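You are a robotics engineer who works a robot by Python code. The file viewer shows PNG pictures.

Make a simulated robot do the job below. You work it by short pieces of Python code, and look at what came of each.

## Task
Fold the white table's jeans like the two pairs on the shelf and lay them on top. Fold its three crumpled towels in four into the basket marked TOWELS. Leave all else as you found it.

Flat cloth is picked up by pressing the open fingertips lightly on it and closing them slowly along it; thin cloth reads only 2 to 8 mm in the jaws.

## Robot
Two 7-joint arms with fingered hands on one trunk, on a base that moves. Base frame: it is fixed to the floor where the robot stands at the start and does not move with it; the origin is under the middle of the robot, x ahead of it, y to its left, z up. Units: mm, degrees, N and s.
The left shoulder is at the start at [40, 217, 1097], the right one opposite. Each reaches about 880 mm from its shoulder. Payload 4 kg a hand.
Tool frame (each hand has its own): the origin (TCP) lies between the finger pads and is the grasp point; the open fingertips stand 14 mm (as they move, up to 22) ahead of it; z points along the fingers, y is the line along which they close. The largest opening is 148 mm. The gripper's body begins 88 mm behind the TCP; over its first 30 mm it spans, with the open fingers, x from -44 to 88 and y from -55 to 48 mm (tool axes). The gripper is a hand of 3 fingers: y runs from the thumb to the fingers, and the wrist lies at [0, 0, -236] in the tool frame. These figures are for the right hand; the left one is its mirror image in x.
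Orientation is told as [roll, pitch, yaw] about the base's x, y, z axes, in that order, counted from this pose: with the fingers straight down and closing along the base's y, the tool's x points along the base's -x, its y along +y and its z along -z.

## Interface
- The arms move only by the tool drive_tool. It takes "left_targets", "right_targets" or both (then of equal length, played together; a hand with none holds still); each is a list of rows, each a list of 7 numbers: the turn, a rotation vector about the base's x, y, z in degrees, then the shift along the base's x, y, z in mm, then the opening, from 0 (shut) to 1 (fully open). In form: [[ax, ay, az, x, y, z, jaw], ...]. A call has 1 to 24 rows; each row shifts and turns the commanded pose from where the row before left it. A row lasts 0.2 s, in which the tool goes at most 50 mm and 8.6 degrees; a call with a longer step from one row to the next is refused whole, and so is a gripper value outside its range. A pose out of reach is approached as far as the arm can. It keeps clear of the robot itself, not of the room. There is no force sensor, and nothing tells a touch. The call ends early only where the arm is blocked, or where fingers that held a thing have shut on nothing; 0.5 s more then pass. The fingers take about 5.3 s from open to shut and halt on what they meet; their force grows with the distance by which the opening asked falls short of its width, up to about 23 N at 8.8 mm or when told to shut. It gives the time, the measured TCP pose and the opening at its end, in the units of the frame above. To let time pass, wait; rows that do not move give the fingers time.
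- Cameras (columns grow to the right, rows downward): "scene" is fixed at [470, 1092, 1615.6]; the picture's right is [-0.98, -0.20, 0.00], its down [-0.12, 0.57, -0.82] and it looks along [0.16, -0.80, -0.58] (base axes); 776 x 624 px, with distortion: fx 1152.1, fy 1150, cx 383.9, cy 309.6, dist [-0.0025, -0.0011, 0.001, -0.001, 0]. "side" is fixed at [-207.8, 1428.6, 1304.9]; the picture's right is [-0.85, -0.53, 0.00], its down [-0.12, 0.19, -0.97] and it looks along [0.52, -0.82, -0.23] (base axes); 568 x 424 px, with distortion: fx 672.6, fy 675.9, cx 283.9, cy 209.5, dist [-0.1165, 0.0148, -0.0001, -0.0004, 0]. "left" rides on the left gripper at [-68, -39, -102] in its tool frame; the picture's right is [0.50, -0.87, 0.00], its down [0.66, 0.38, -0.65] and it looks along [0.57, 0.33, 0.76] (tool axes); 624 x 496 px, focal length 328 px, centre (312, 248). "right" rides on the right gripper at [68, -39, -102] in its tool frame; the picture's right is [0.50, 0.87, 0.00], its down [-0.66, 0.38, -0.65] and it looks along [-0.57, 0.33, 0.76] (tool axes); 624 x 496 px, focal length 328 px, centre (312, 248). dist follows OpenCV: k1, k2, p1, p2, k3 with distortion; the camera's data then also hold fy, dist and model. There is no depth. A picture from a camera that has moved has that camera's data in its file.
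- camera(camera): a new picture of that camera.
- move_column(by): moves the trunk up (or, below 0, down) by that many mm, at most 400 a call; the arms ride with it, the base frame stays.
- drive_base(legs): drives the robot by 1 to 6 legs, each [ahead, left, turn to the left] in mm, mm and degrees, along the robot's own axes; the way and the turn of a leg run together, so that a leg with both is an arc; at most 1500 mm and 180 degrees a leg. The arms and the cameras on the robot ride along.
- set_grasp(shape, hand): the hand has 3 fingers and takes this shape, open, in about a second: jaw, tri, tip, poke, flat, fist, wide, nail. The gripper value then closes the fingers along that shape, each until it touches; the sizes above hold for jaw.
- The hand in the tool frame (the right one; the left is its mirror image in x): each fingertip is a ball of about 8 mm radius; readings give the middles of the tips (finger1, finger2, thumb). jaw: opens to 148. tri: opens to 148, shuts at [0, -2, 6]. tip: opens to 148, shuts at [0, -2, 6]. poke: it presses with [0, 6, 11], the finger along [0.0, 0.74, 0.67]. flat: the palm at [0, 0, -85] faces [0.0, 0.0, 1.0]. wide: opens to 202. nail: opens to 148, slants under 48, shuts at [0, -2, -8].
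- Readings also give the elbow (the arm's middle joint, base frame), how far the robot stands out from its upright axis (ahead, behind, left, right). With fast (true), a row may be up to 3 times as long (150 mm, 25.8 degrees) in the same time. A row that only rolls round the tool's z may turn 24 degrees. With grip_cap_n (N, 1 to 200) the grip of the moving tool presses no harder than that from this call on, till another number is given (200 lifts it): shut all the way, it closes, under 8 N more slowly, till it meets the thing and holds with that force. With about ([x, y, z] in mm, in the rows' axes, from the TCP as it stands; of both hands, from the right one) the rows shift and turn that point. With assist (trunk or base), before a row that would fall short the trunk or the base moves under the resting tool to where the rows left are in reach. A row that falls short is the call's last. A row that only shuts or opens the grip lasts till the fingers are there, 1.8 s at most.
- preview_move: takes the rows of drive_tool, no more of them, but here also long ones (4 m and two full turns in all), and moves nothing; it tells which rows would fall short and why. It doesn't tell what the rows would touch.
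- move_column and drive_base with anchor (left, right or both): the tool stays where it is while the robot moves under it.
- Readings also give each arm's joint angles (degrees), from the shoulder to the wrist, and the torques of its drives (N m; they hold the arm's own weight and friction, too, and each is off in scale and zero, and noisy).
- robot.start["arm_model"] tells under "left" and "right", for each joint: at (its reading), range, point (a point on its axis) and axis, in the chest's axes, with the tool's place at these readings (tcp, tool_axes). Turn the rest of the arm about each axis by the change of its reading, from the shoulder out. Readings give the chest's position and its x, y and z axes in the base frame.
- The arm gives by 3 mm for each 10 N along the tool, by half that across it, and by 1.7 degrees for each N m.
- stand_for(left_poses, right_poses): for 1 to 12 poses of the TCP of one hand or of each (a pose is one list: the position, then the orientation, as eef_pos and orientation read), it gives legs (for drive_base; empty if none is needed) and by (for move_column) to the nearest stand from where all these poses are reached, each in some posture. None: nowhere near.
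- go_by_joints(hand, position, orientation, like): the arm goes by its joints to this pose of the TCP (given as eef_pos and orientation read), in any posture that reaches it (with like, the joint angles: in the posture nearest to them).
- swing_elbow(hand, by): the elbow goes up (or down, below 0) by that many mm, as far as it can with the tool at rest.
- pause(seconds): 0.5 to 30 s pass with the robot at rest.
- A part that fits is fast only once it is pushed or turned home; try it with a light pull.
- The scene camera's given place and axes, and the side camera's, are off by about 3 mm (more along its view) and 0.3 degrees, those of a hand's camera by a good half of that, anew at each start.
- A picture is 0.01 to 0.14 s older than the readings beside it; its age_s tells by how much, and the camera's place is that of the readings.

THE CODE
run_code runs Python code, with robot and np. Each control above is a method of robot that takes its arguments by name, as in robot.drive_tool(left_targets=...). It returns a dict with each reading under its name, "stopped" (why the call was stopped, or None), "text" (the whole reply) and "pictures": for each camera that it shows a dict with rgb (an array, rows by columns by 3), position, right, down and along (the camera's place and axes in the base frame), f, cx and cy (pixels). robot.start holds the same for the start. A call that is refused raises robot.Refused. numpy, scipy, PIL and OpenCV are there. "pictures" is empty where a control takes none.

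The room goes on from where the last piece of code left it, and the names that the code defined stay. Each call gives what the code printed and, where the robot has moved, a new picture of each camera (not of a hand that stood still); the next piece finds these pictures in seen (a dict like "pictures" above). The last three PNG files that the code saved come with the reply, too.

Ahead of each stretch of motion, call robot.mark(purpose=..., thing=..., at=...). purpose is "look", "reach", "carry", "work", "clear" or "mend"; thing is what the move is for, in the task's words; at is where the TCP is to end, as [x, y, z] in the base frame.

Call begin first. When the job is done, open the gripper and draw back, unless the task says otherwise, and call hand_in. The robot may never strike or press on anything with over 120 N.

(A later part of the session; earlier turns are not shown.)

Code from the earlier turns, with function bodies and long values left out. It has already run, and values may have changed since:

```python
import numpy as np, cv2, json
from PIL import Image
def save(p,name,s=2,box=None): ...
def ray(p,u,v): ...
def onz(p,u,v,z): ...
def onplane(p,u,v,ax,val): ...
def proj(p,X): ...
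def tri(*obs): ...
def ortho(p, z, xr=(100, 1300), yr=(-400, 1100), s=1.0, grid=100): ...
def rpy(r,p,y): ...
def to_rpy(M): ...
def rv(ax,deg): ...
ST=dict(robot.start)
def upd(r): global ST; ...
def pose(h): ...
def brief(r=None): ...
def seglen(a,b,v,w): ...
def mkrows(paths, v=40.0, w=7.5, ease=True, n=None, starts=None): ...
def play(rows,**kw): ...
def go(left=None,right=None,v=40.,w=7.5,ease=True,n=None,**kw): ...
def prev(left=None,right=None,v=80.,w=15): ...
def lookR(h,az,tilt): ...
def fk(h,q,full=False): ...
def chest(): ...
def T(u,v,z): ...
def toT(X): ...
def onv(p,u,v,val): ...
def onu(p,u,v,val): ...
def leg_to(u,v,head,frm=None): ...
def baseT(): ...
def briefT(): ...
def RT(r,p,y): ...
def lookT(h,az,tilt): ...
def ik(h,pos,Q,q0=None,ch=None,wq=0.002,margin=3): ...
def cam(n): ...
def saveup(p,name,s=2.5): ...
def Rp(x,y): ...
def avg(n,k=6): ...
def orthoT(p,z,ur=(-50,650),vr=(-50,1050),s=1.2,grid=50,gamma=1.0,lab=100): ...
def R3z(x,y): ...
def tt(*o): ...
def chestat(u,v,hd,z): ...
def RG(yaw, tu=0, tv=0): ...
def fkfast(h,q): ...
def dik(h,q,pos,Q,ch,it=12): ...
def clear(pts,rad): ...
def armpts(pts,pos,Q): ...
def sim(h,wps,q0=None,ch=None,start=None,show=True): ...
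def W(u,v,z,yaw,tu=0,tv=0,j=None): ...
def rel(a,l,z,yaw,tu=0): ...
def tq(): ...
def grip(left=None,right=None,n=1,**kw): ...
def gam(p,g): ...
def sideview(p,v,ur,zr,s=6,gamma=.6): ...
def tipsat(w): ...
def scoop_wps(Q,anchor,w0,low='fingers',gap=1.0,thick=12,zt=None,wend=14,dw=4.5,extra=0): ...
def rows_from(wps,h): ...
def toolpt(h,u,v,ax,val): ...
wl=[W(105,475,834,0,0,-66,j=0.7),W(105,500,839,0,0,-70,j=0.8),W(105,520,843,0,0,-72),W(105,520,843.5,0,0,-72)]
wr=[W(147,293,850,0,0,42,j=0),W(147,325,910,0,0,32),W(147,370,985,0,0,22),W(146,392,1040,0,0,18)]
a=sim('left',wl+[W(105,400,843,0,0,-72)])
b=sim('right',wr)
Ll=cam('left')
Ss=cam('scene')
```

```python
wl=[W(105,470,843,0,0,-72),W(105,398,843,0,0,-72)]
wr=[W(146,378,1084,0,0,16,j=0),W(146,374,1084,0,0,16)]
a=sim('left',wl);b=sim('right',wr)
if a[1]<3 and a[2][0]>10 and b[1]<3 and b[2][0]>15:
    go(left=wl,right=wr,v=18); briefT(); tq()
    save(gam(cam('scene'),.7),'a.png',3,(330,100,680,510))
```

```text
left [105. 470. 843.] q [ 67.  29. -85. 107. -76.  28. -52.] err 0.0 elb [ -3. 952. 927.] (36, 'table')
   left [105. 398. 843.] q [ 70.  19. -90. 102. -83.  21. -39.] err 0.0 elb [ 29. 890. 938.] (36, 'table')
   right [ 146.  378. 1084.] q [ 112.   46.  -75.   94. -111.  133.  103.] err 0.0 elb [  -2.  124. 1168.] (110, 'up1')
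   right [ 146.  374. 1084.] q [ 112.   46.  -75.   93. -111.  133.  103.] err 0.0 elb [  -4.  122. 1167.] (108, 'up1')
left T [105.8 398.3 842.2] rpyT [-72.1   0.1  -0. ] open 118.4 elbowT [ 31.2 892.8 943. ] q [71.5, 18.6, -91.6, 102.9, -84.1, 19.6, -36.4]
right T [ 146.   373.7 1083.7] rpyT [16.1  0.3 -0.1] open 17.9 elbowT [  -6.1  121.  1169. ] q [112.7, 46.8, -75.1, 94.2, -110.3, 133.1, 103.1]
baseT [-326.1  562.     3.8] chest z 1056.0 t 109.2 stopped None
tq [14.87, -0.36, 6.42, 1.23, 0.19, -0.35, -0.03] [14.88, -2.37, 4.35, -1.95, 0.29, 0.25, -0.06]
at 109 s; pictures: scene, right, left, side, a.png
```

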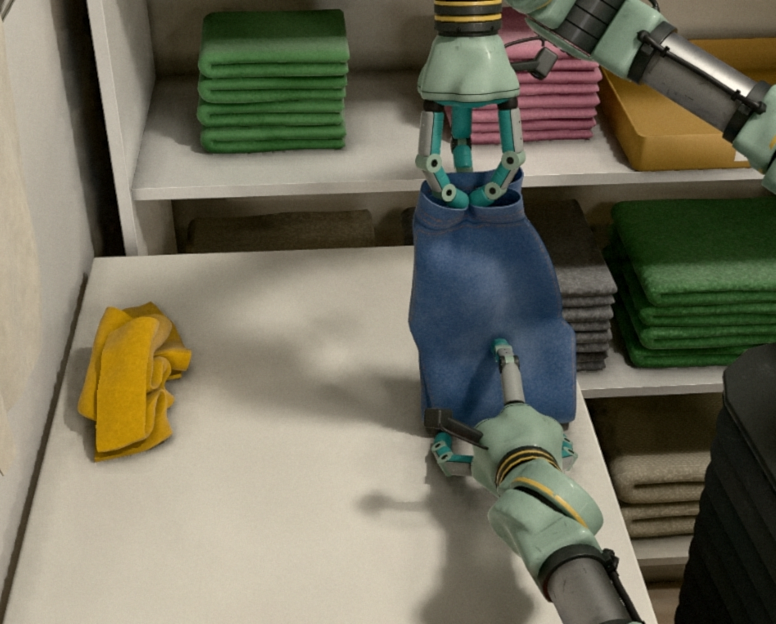

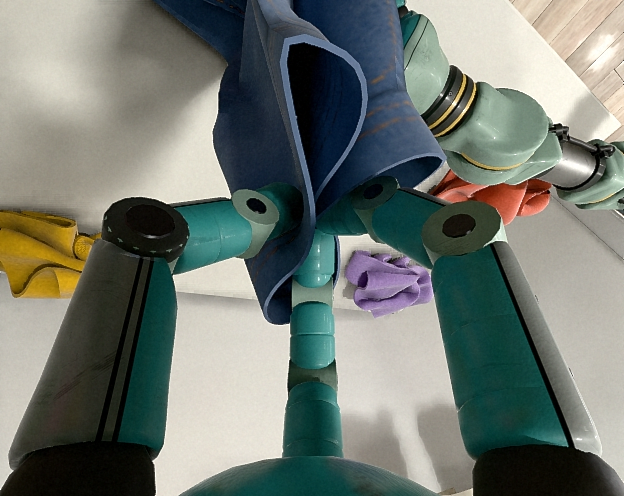

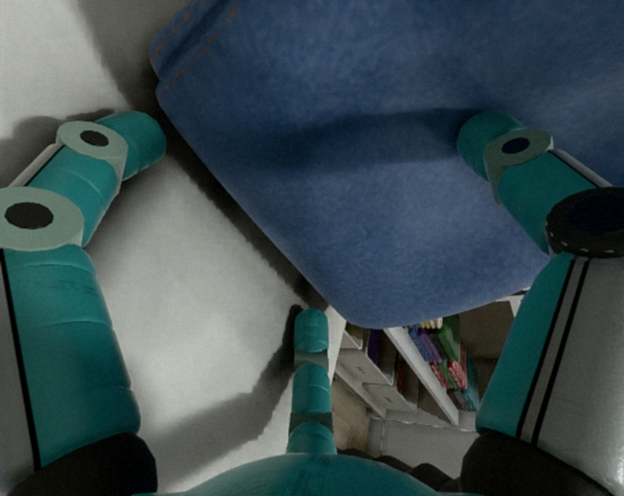

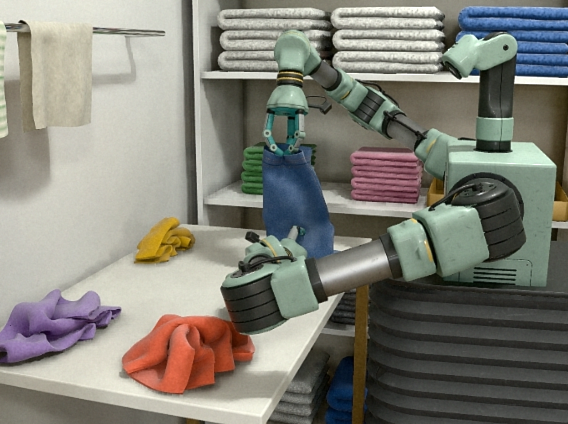

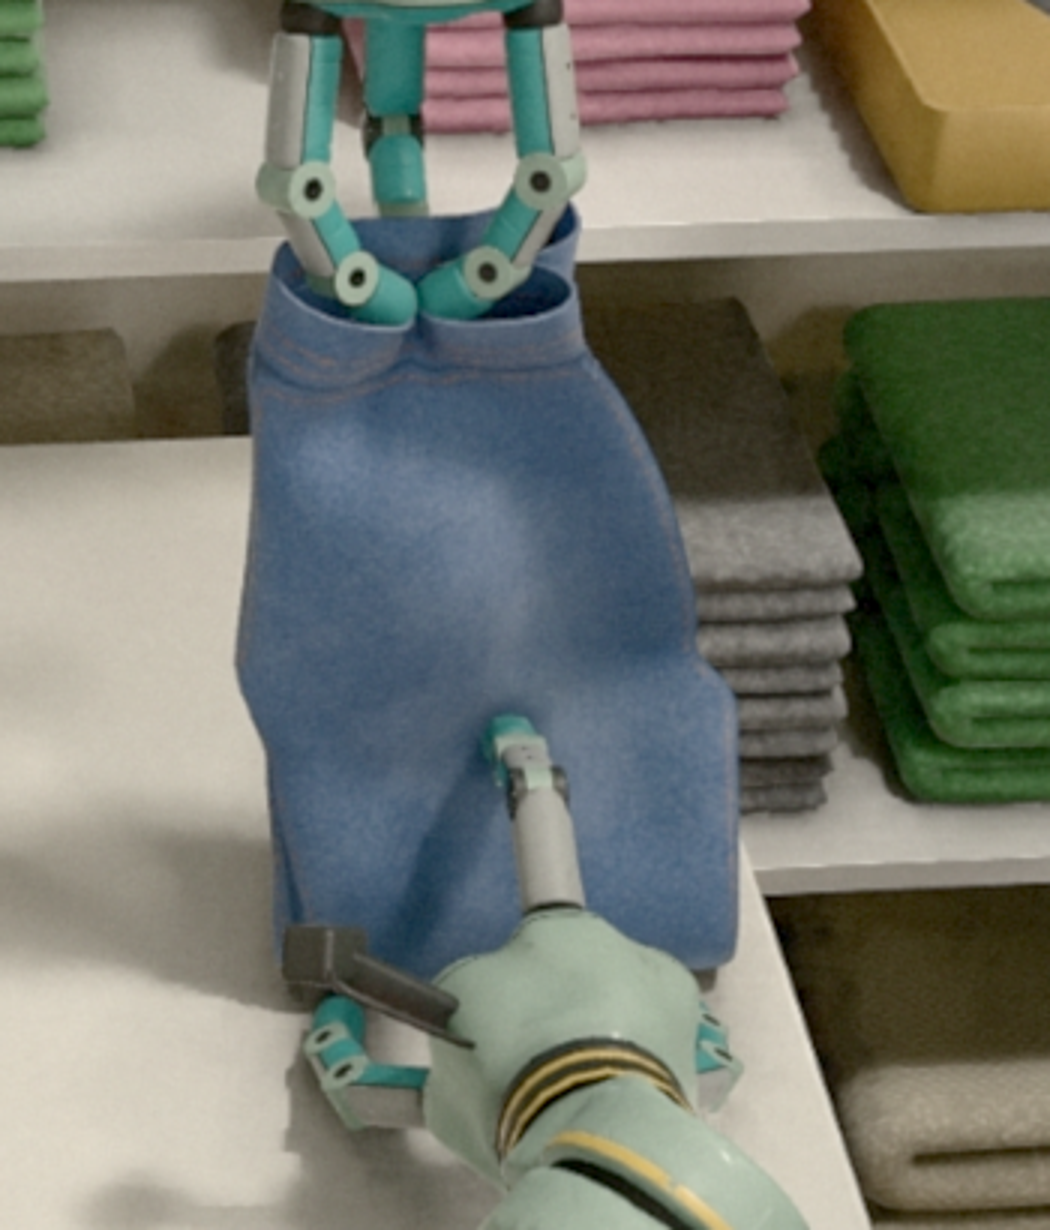

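```python
robot.mark(purpose='work',thing='jeans: lay the waist back over the hems',at=list(T(147,292,850)))
wr=[W(146,340,1062,0,0,22,j=0),W(146,315,1005,0,0,32),W(146,308,945,0,0,40)]
b=sim('right',wr)
if b[1]<3 and b[2][0]>15:
    go(right=wr,v=16); briefT()
    save(gam(cam('scene'),.7),'a.png',3,(330,150,680,560))
```

```text
right [ 146.  340. 1062.] q [ 107.   54.  -72.   95. -107.  128.  100.] err 0.0 elb [ -25.   86. 1134.] (92, 'up1')
   right [ 146.  315. 1005.] q [ 93.  63. -65.  99. -99. 115. 100.] err 0.0 elb [ -58.   49. 1077.] (94, 'pink')
   right [146. 308. 945.] q [ 79.  68. -62. 100. -90. 101.  97.] err 0.0 elb [ -88.   30. 1039.] (68, 'tray')
left T [105.7 397.8 842.4] rpyT [-72.1   0.    0. ] open 117.8 elbowT [ 30.9 891.8 942. ] q [71.3, 18.6, -91.3, 102.8, -83.8, 19.9, -37.1]
right T [146.3 308.2 944.5] rpyT [40.1 -0.3  0.1] open 17.9 elbowT [ -91.5   29.3 1041. ] q [79.0, 68.9, -61.8, 101.4, -89.7, 100.2, 97.5]
baseT [-326.1  562.     3.8] chest z 1056.0 t 112.3 stopped None
at 113 s; pictures: scene, right, side, a.png
```

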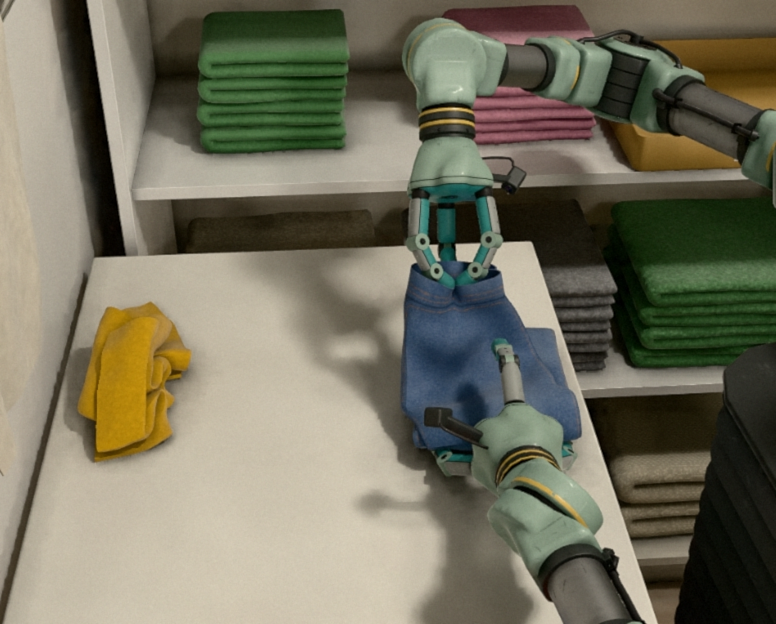

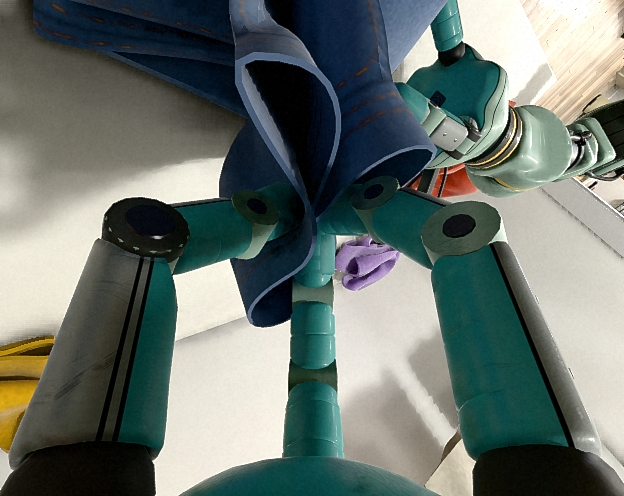

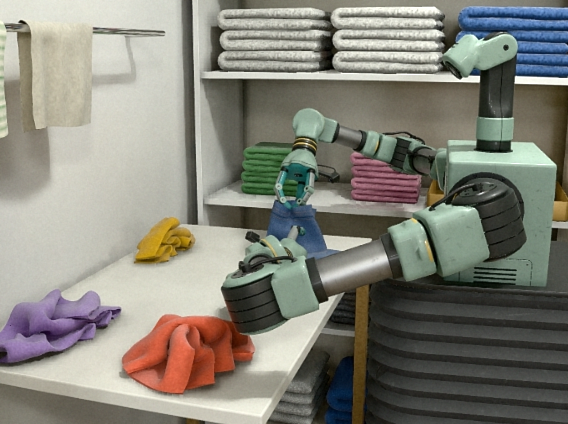

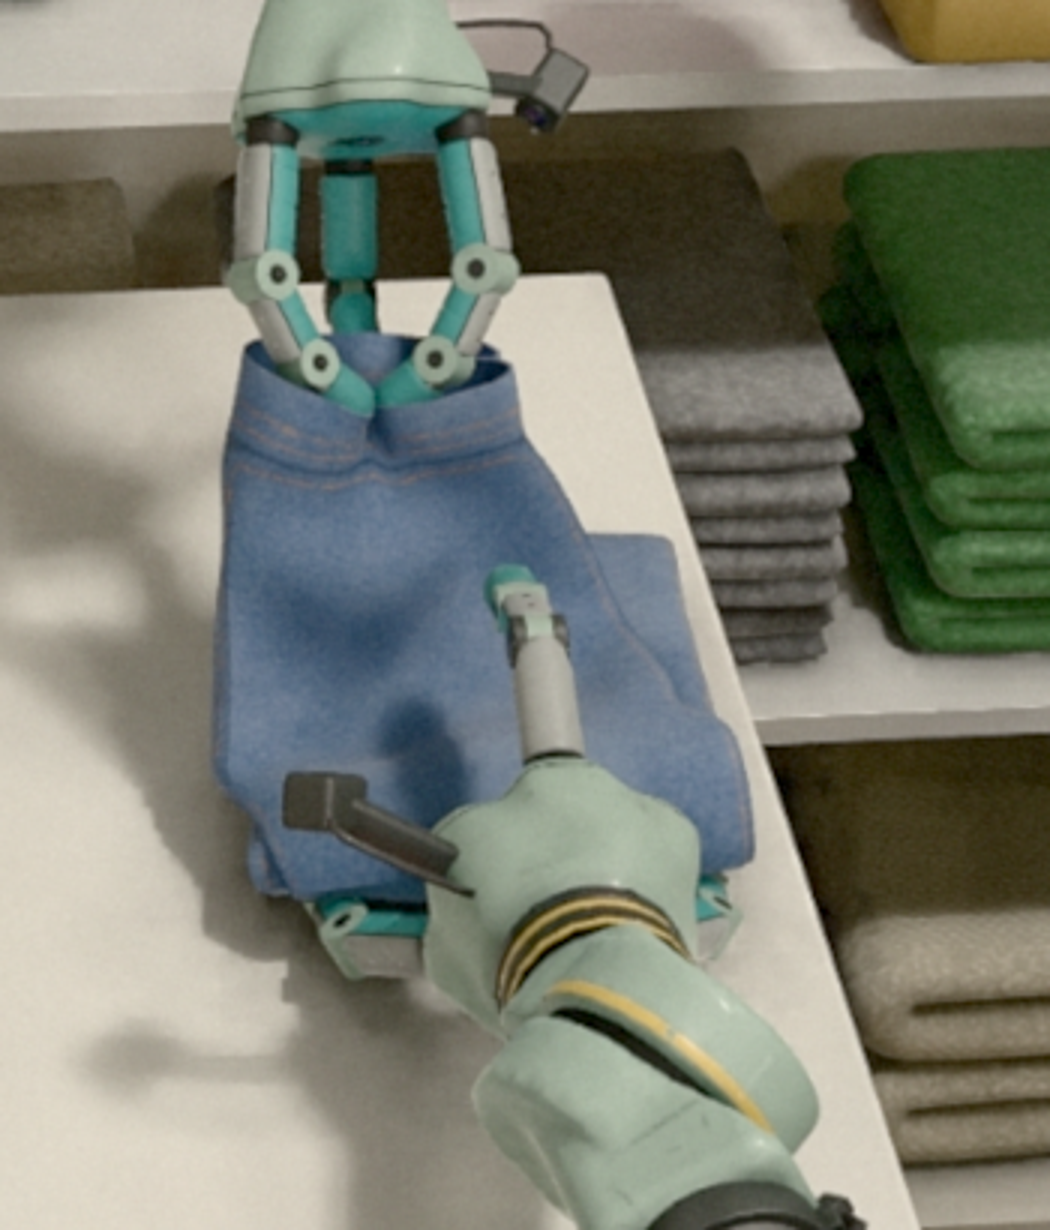

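```python
go(right=[W(146,308,900,0,0,42,j=0),W(147,296,856,0,0,43)],v=14); briefT()
Ss=cam('scene'); Image.fromarray(orthoT(Ss,835,(-50,300),(100,600),3,grid=25,lab=50)).save('a.png')
save(gam(cam('left'),.7),'b.png',2)
```

```text
left T [105.9 398.2 842.3] rpyT [-72.   -0.1   0.1] open 117.8 elbowT [ 31.2 892.8 943. ] q [71.5, 18.6, -91.6, 102.9, -84.2, 19.5, -36.4]
right T [147.4 295.3 856.2] rpyT [43.1  0.1 -0.2] open 17.6 elbowT [-111.1   22.3 1010. ] q [65.7, 71.2, -62.9, 99.6, -84.8, 87.8, 90.7]
baseT [-326.1  562.     3.8] chest z 1056.0 t 114.5 stopped None
at 115 s; pictures: scene, right, side, a.png, b.png
```

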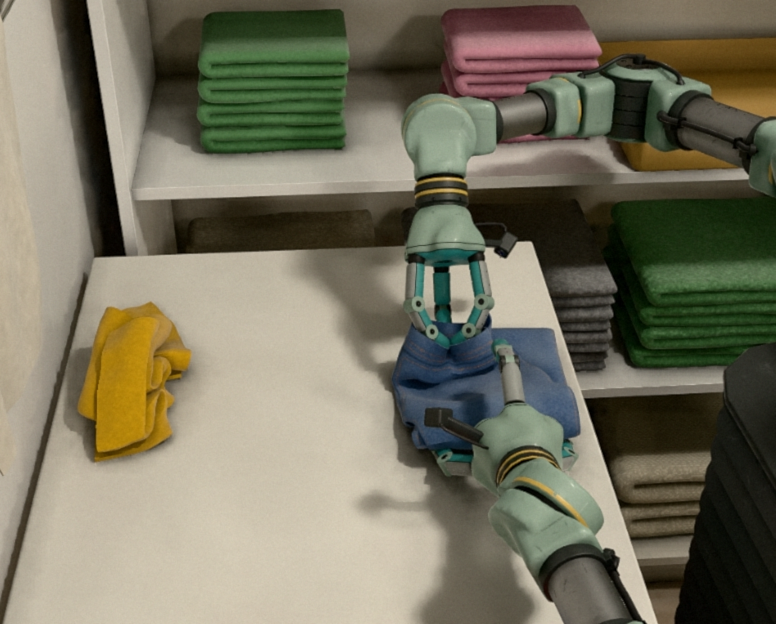

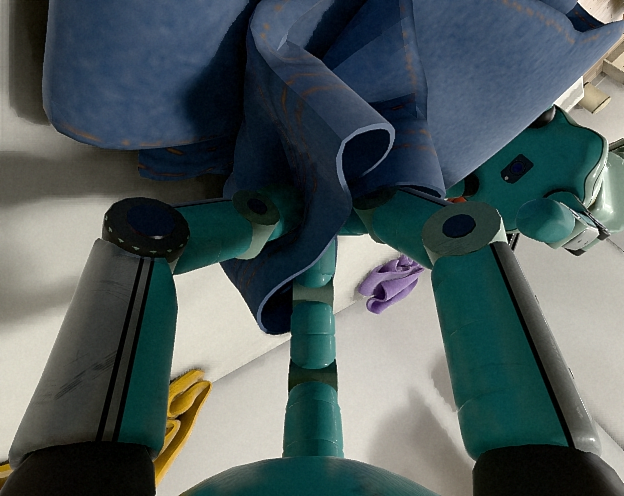

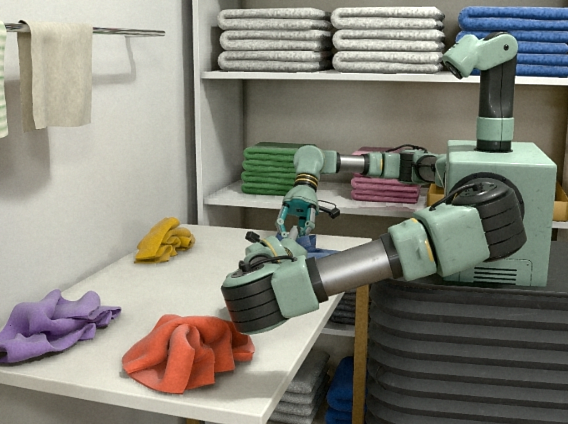

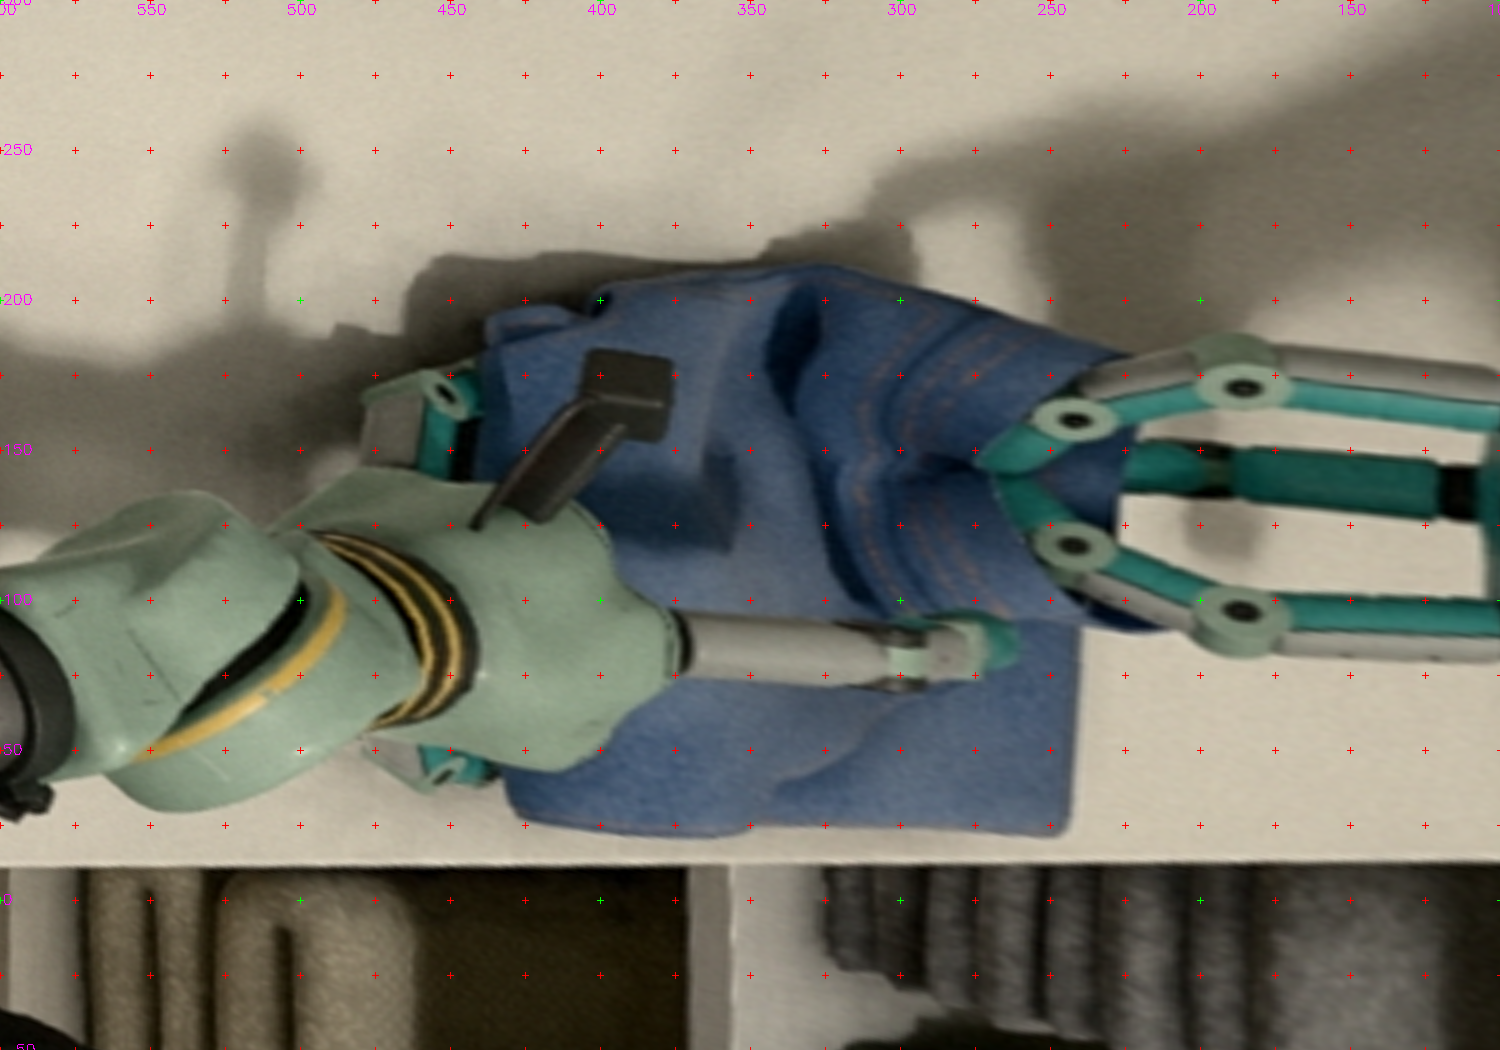

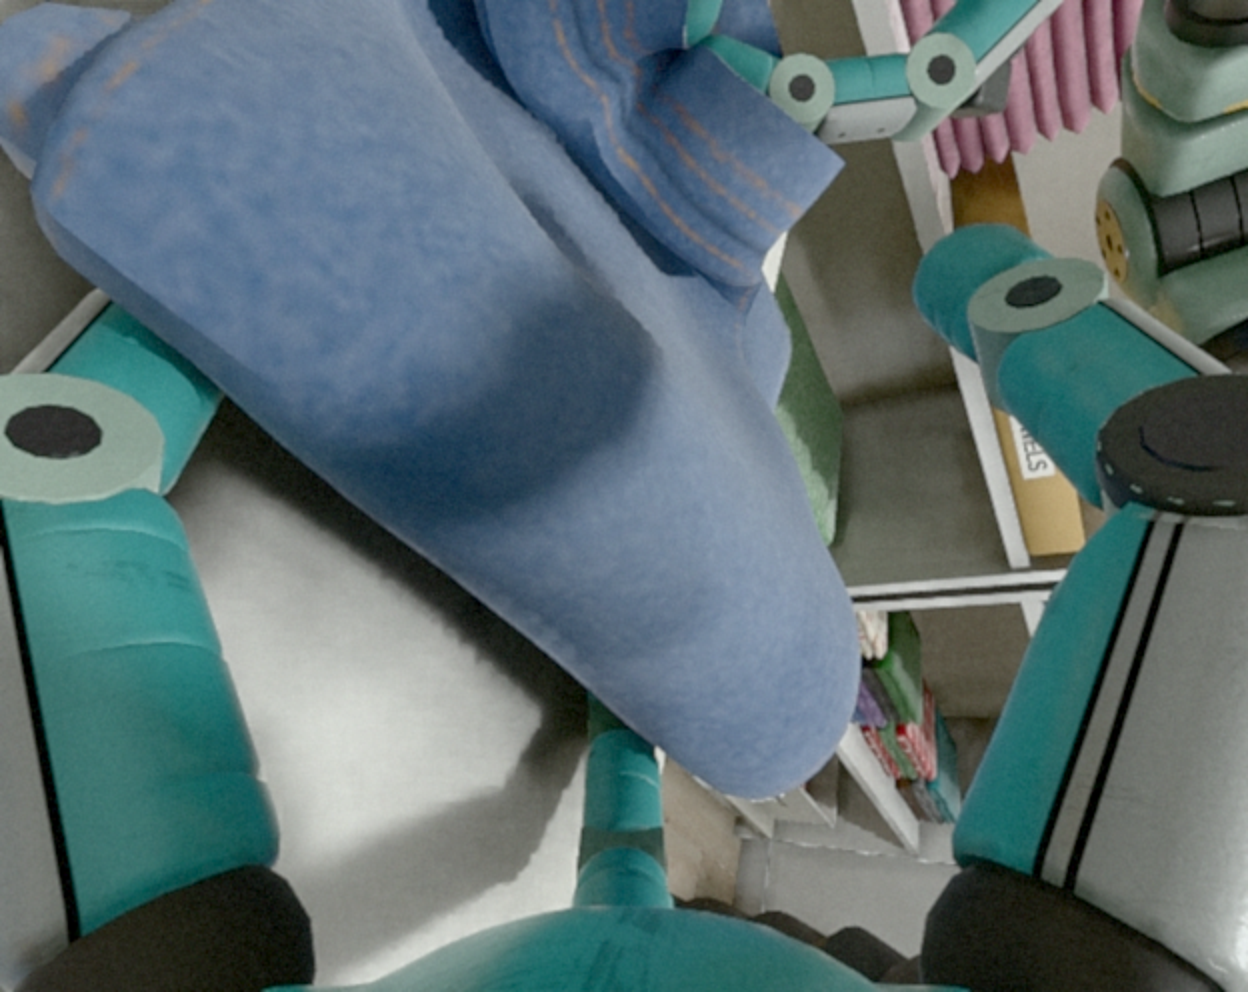

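```python
briefT()
wr=[W(147,278,856,0,0,40,j=0),W(147,264,848,0,0,38)]
b=sim('right',wr)
if b[1]<3 and b[2][0]>15:
    go(right=wr,v=10); briefT()
    Ss=cam('scene'); Image.fromarray(orthoT(Ss,830,(-50,300),(100,600),3,grid=25,lab=50)).save('a.png')
    save(gam(cam('left'),.7),'b.png',2)
```

```text
left T [105.9 398.2 842.3] rpyT [-72.   -0.1   0.1] open 117.8 elbowT [ 31.2 892.8 943. ] q [71.5, 18.6, -91.6, 102.9, -84.2, 19.5, -36.4]
right T [147.4 295.3 856.2] rpyT [43.1  0.1 -0.2] open 17.6 elbowT [-111.1   22.3 1010. ] q [65.7, 71.2, -62.9, 99.6, -84.8, 87.8, 90.7]
baseT [-326.1  562.     3.8] chest z 1056.0 t 114.5 stopped None
   right [147. 278. 856.] q [ 68.  71. -64.  98. -88.  91.  89.] err 0.0 elb [-110.   20. 1013.] (36, 'tray')
   right [147. 264. 848.] q [ 68.  72. -65.  97. -90.  93.  87.] err 0.0 elb [-113.   18. 1014.] (35, 'tray')
left T [105.7 397.9 842.5] rpyT [-72.1   0.    0.1] open 117.8 elbowT [ 31.2 892.8 943. ] q [71.4, 18.6, -91.5, 102.8, -84.0, 19.6, -36.6]
right T [146.6 264.5 847.9] rpyT [37.8  0.1  0.3] open 17.6 elbowT [-116.    19.5 1017. ] q [67.8, 72.4, -64.7, 97.8, -89.9, 92.7, 87.3]
baseT [-326.1  562.     3.8] chest z 1056.0 t 116.8 stopped None
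at 117 s; pictures: scene, right, side, a.png, b.png
```

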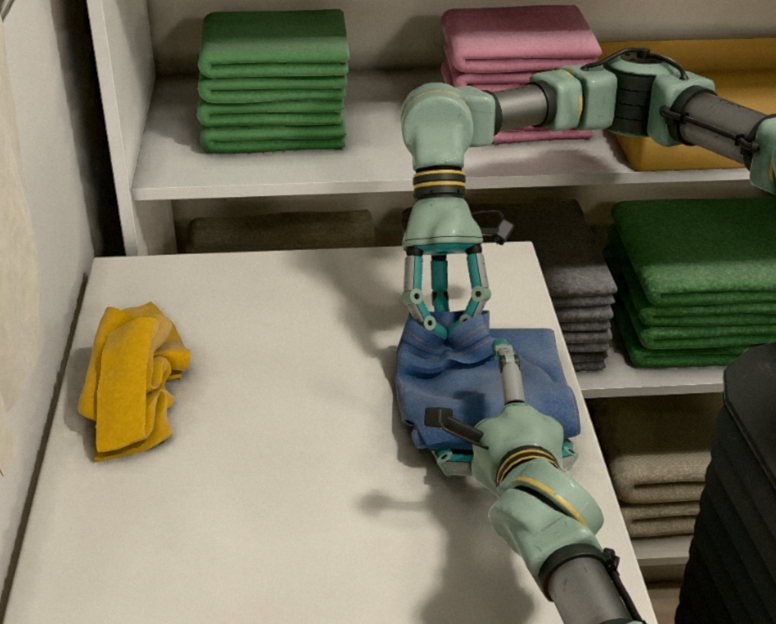

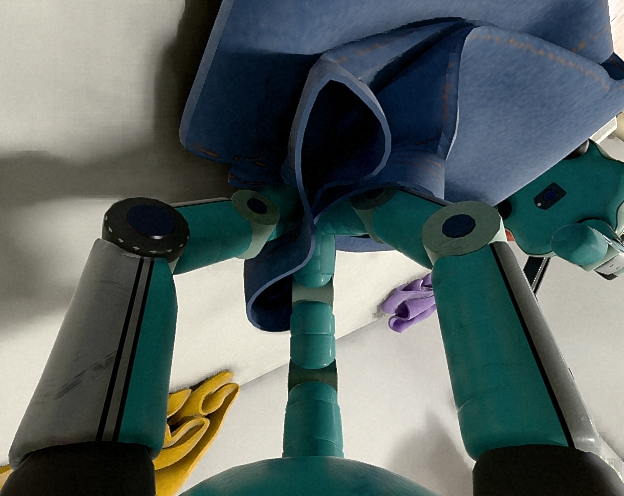

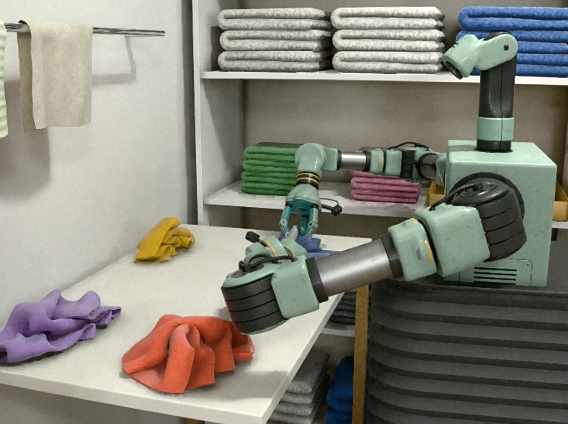

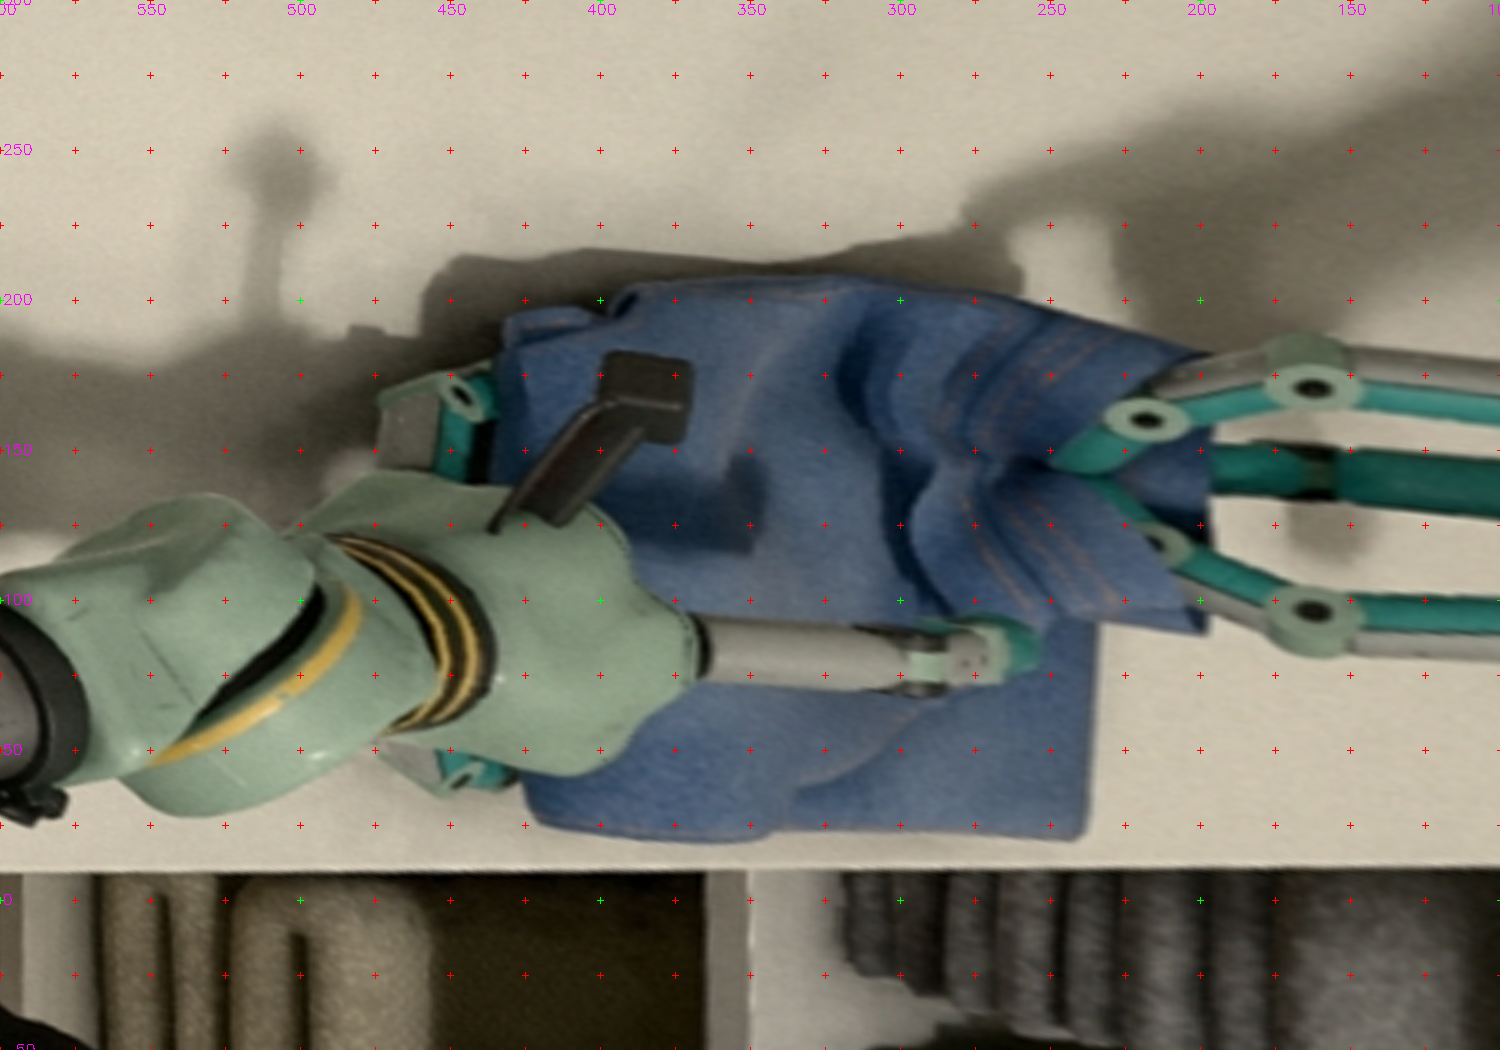

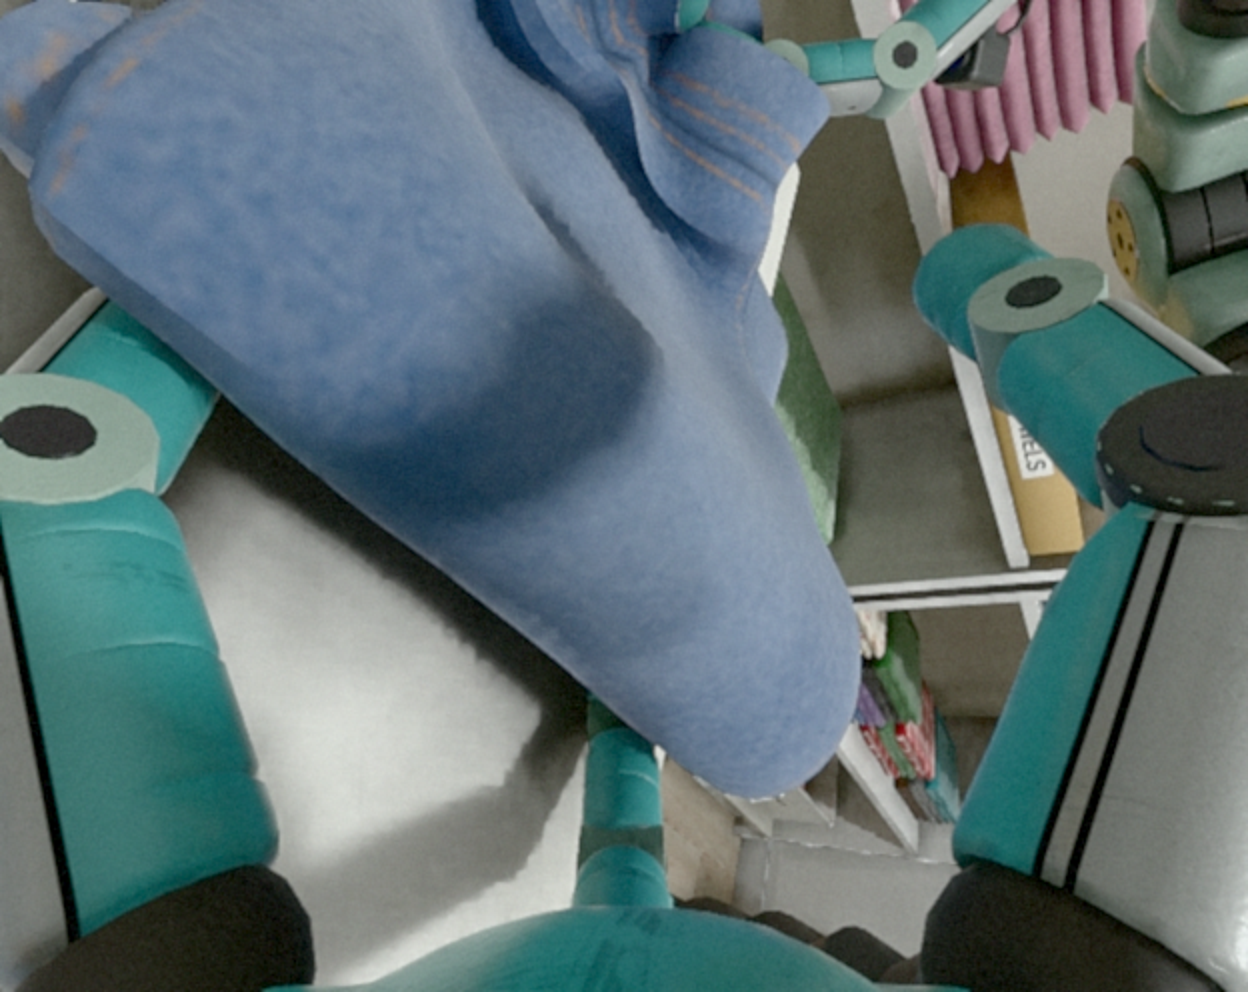

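```python
robot.mark(purpose='reach',thing='folded jeans, at the front fold',at=list(T(105,401,832)))
p,Q=pose('left'); tgt=T(105,401,832); n=20
sim('left',[(tgt,Q)])
js=np.linspace(0.8,0.16,n+1)[1:]
rows=[[0,0,0]+[float(x) for x in (tgt-p)/n]+[float(j)] for j in js]
play({'left':rows}); grip(left=0); briefT(); print(ST['left_fingertips'])
Ss=cam('scene'); Image.fromarray(orthoT(Ss,830,(-50,300),(100,600),3,grid=25,lab=50)).save('a.png')
save(gam(cam('left'),.7),'b.png',2)
```

```text
left [105. 401. 832.] q [ 69.  19. -90. 101. -82.  21. -42.] err 0.0 elb [ 25. 892. 930.] (25, 'table')
left T [104.6 400.2 832.1] rpyT [-72.1   0.1  -0. ] open 24.0 elbowT [ 27.3 893.8 934. ] q [69.9, 18.9, -91.2, 102.5, -83.4, 19.9, -38.8]
right T [146.7 264.5 847.6] rpyT [37.8  0.2  0.3] open 17.6 elbowT [-116.    19.5 1017. ] q [67.8, 72.4, -64.7, 97.8, -89.9, 92.7, 87.3]
baseT [-326.1  562.     3.8] chest z 1056.0 t 126.0 stopped None
[[-13.4, 8.4, 4.5], [14.6, 9.1, 4.2], [-0.9, -14.6, 4.0]]
at 126 s; pictures: scene, left, side, a.png, b.png
```

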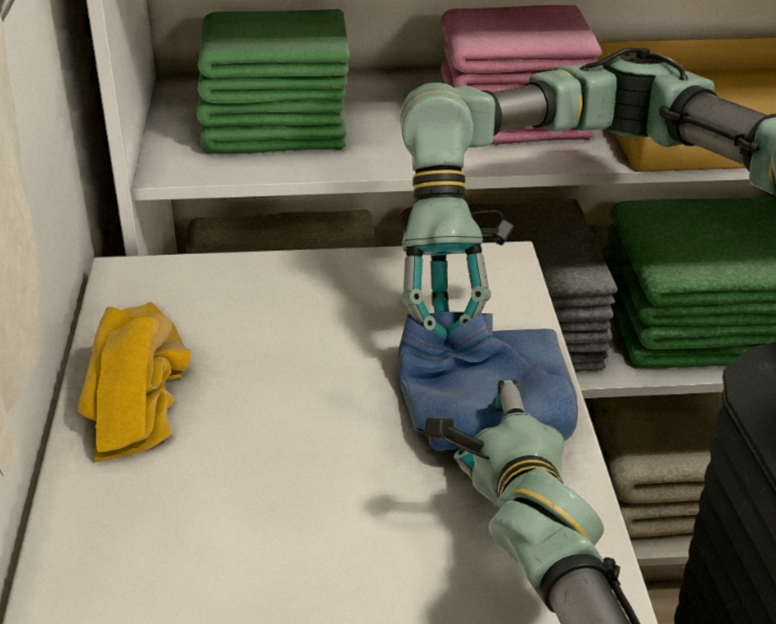

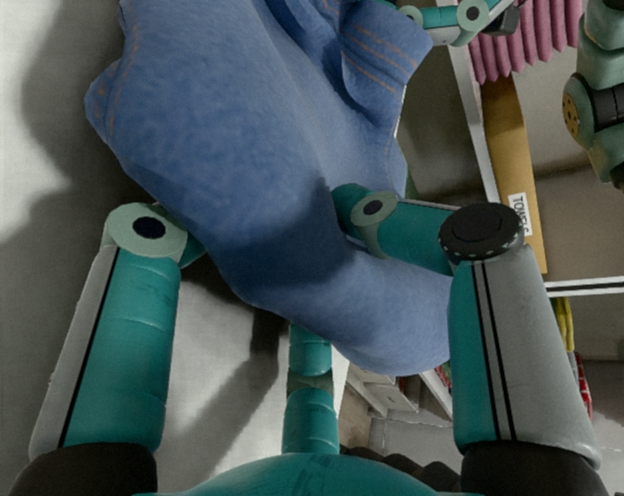

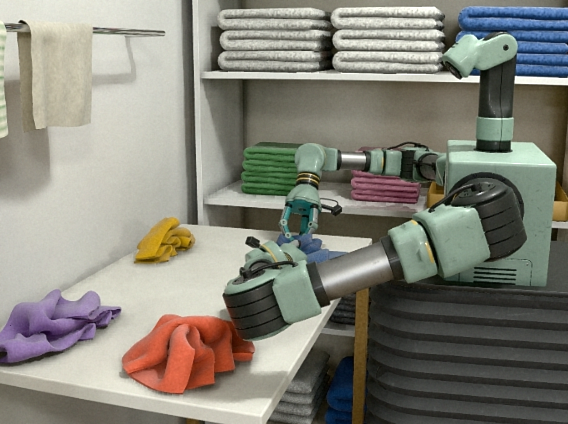

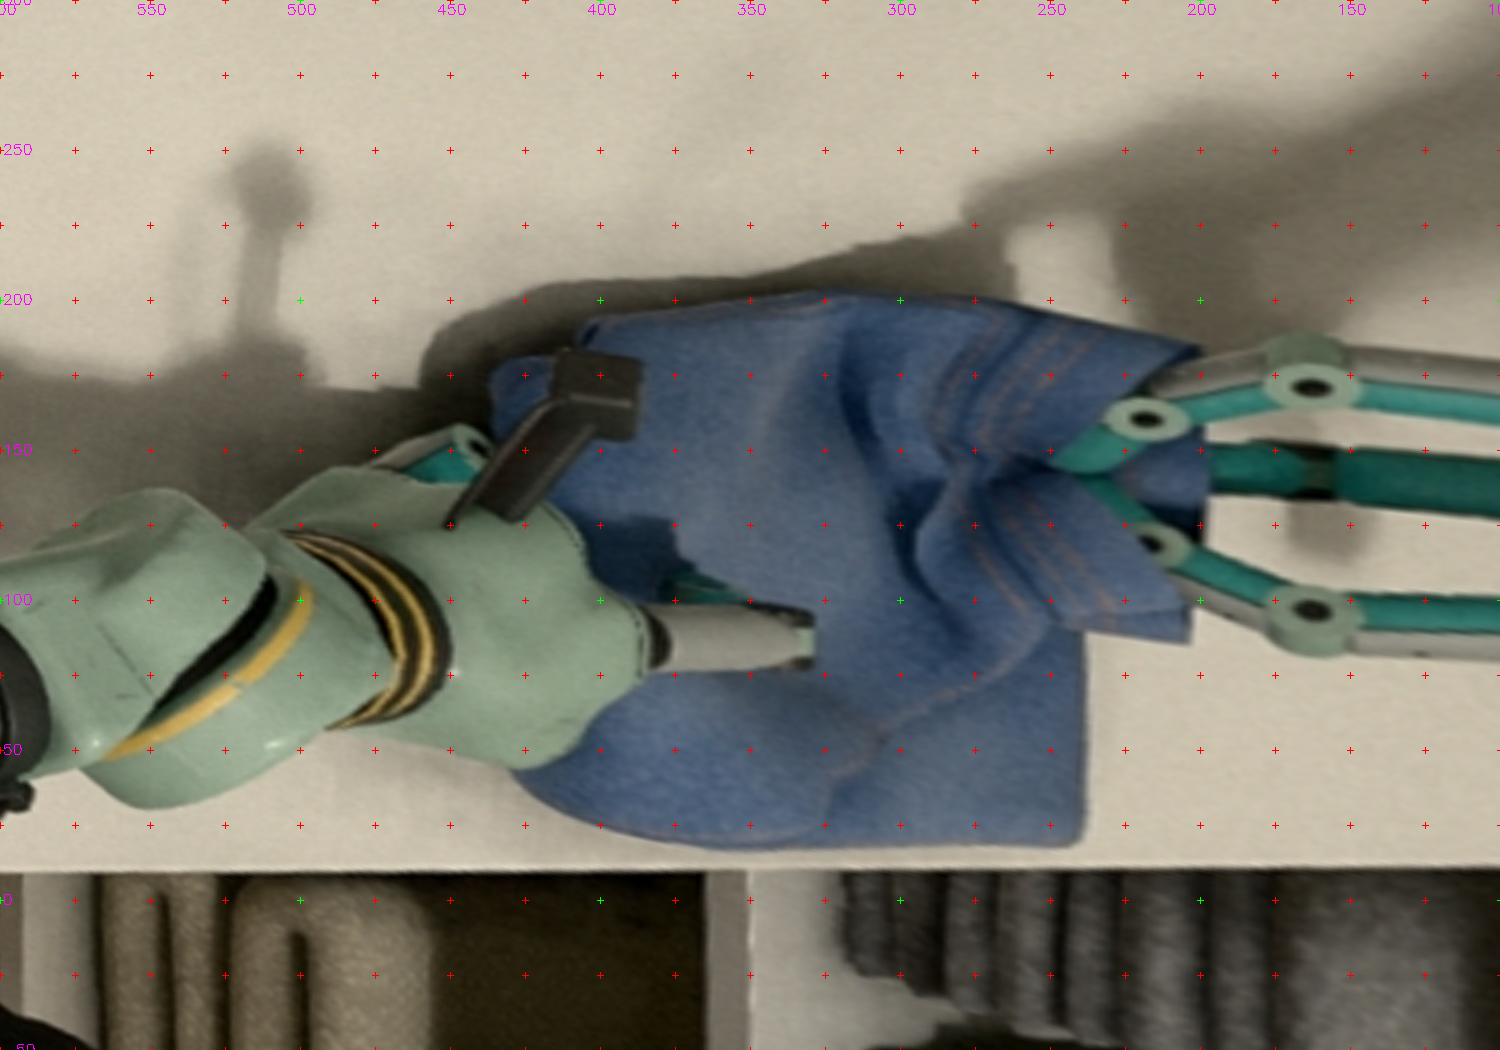

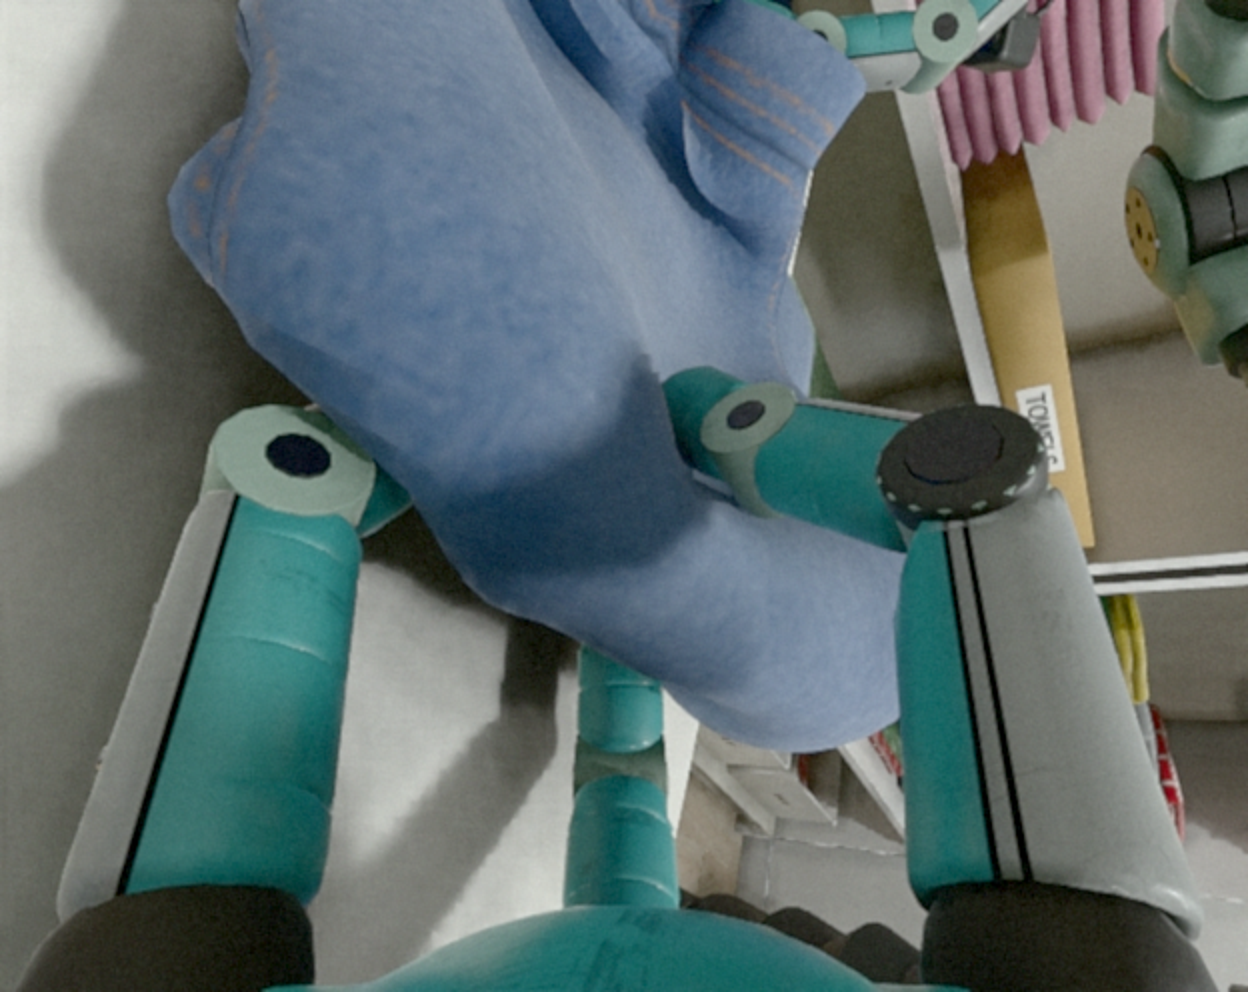

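```python
w1=[W(147,243,846,0,0,34,j=0)]
w2=[W(147,205,862,0,0,28,j=0.25),W(140,170,930,0,0,15,j=0.25),W(120,150,1000,10,0,0,j=0.25)]
b=sim('right',w1+w2)
if b[1]<3 and b[2][0]>15:
    go(right=w1,v=10)
    robot.mark(purpose='clear',thing='waistband of the jeans',at=list(w2[-1][0]))
    grip(right=0.25); go(right=w2,v=25); briefT()
    Ss=cam('scene'); Image.fromarray(orthoT(Ss,825,(-50,300),(100,600),3,grid=25,lab=50)).save('a.png')
```

```text
right [147. 243. 846.] q [ 70.  72. -66.  96. -94.  96.  86.] err 0.0 elb [-115.   16. 1019.] (38, 'tray')
   right [147. 205. 862.] q [  75.   74.  -68.   94. -101.  105.   81.] err 0.0 elb [-118.   14. 1033.] (42, 'tray')
   right [140. 170. 930.] q [  92.   72.  -73.   95. -119.  127.   75.] err 0.0 elb [-109.   18. 1068.] (55, 'pink')
   right [ 120.  150. 1000.] q [ 114.   69.  -87.   98. -139.  149.   54.] err 0.0 elb [-103.   27. 1120.] (60, 'up1')
left T [104.4 400.4 832.1] rpyT [-72.1   0.1  -0. ] open 24.0 elbowT [ 27.3 893.8 933. ] q [69.9, 18.9, -91.2, 102.5, -83.4, 19.9, -38.8]
right T [ 119.5  150.5 1000.8] rpyT [ 0.   0.1 10.2] open 37.1 elbowT [-108.5   27.8 1125. ] q [116.4, 69.5, -90.1, 98.5, -136.9, 148.2, 55.1]
baseT [-326.1  562.     3.8] chest z 1055.3 t 130.6 stopped None
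at 131 s; pictures: scene, right, side, a.png
```

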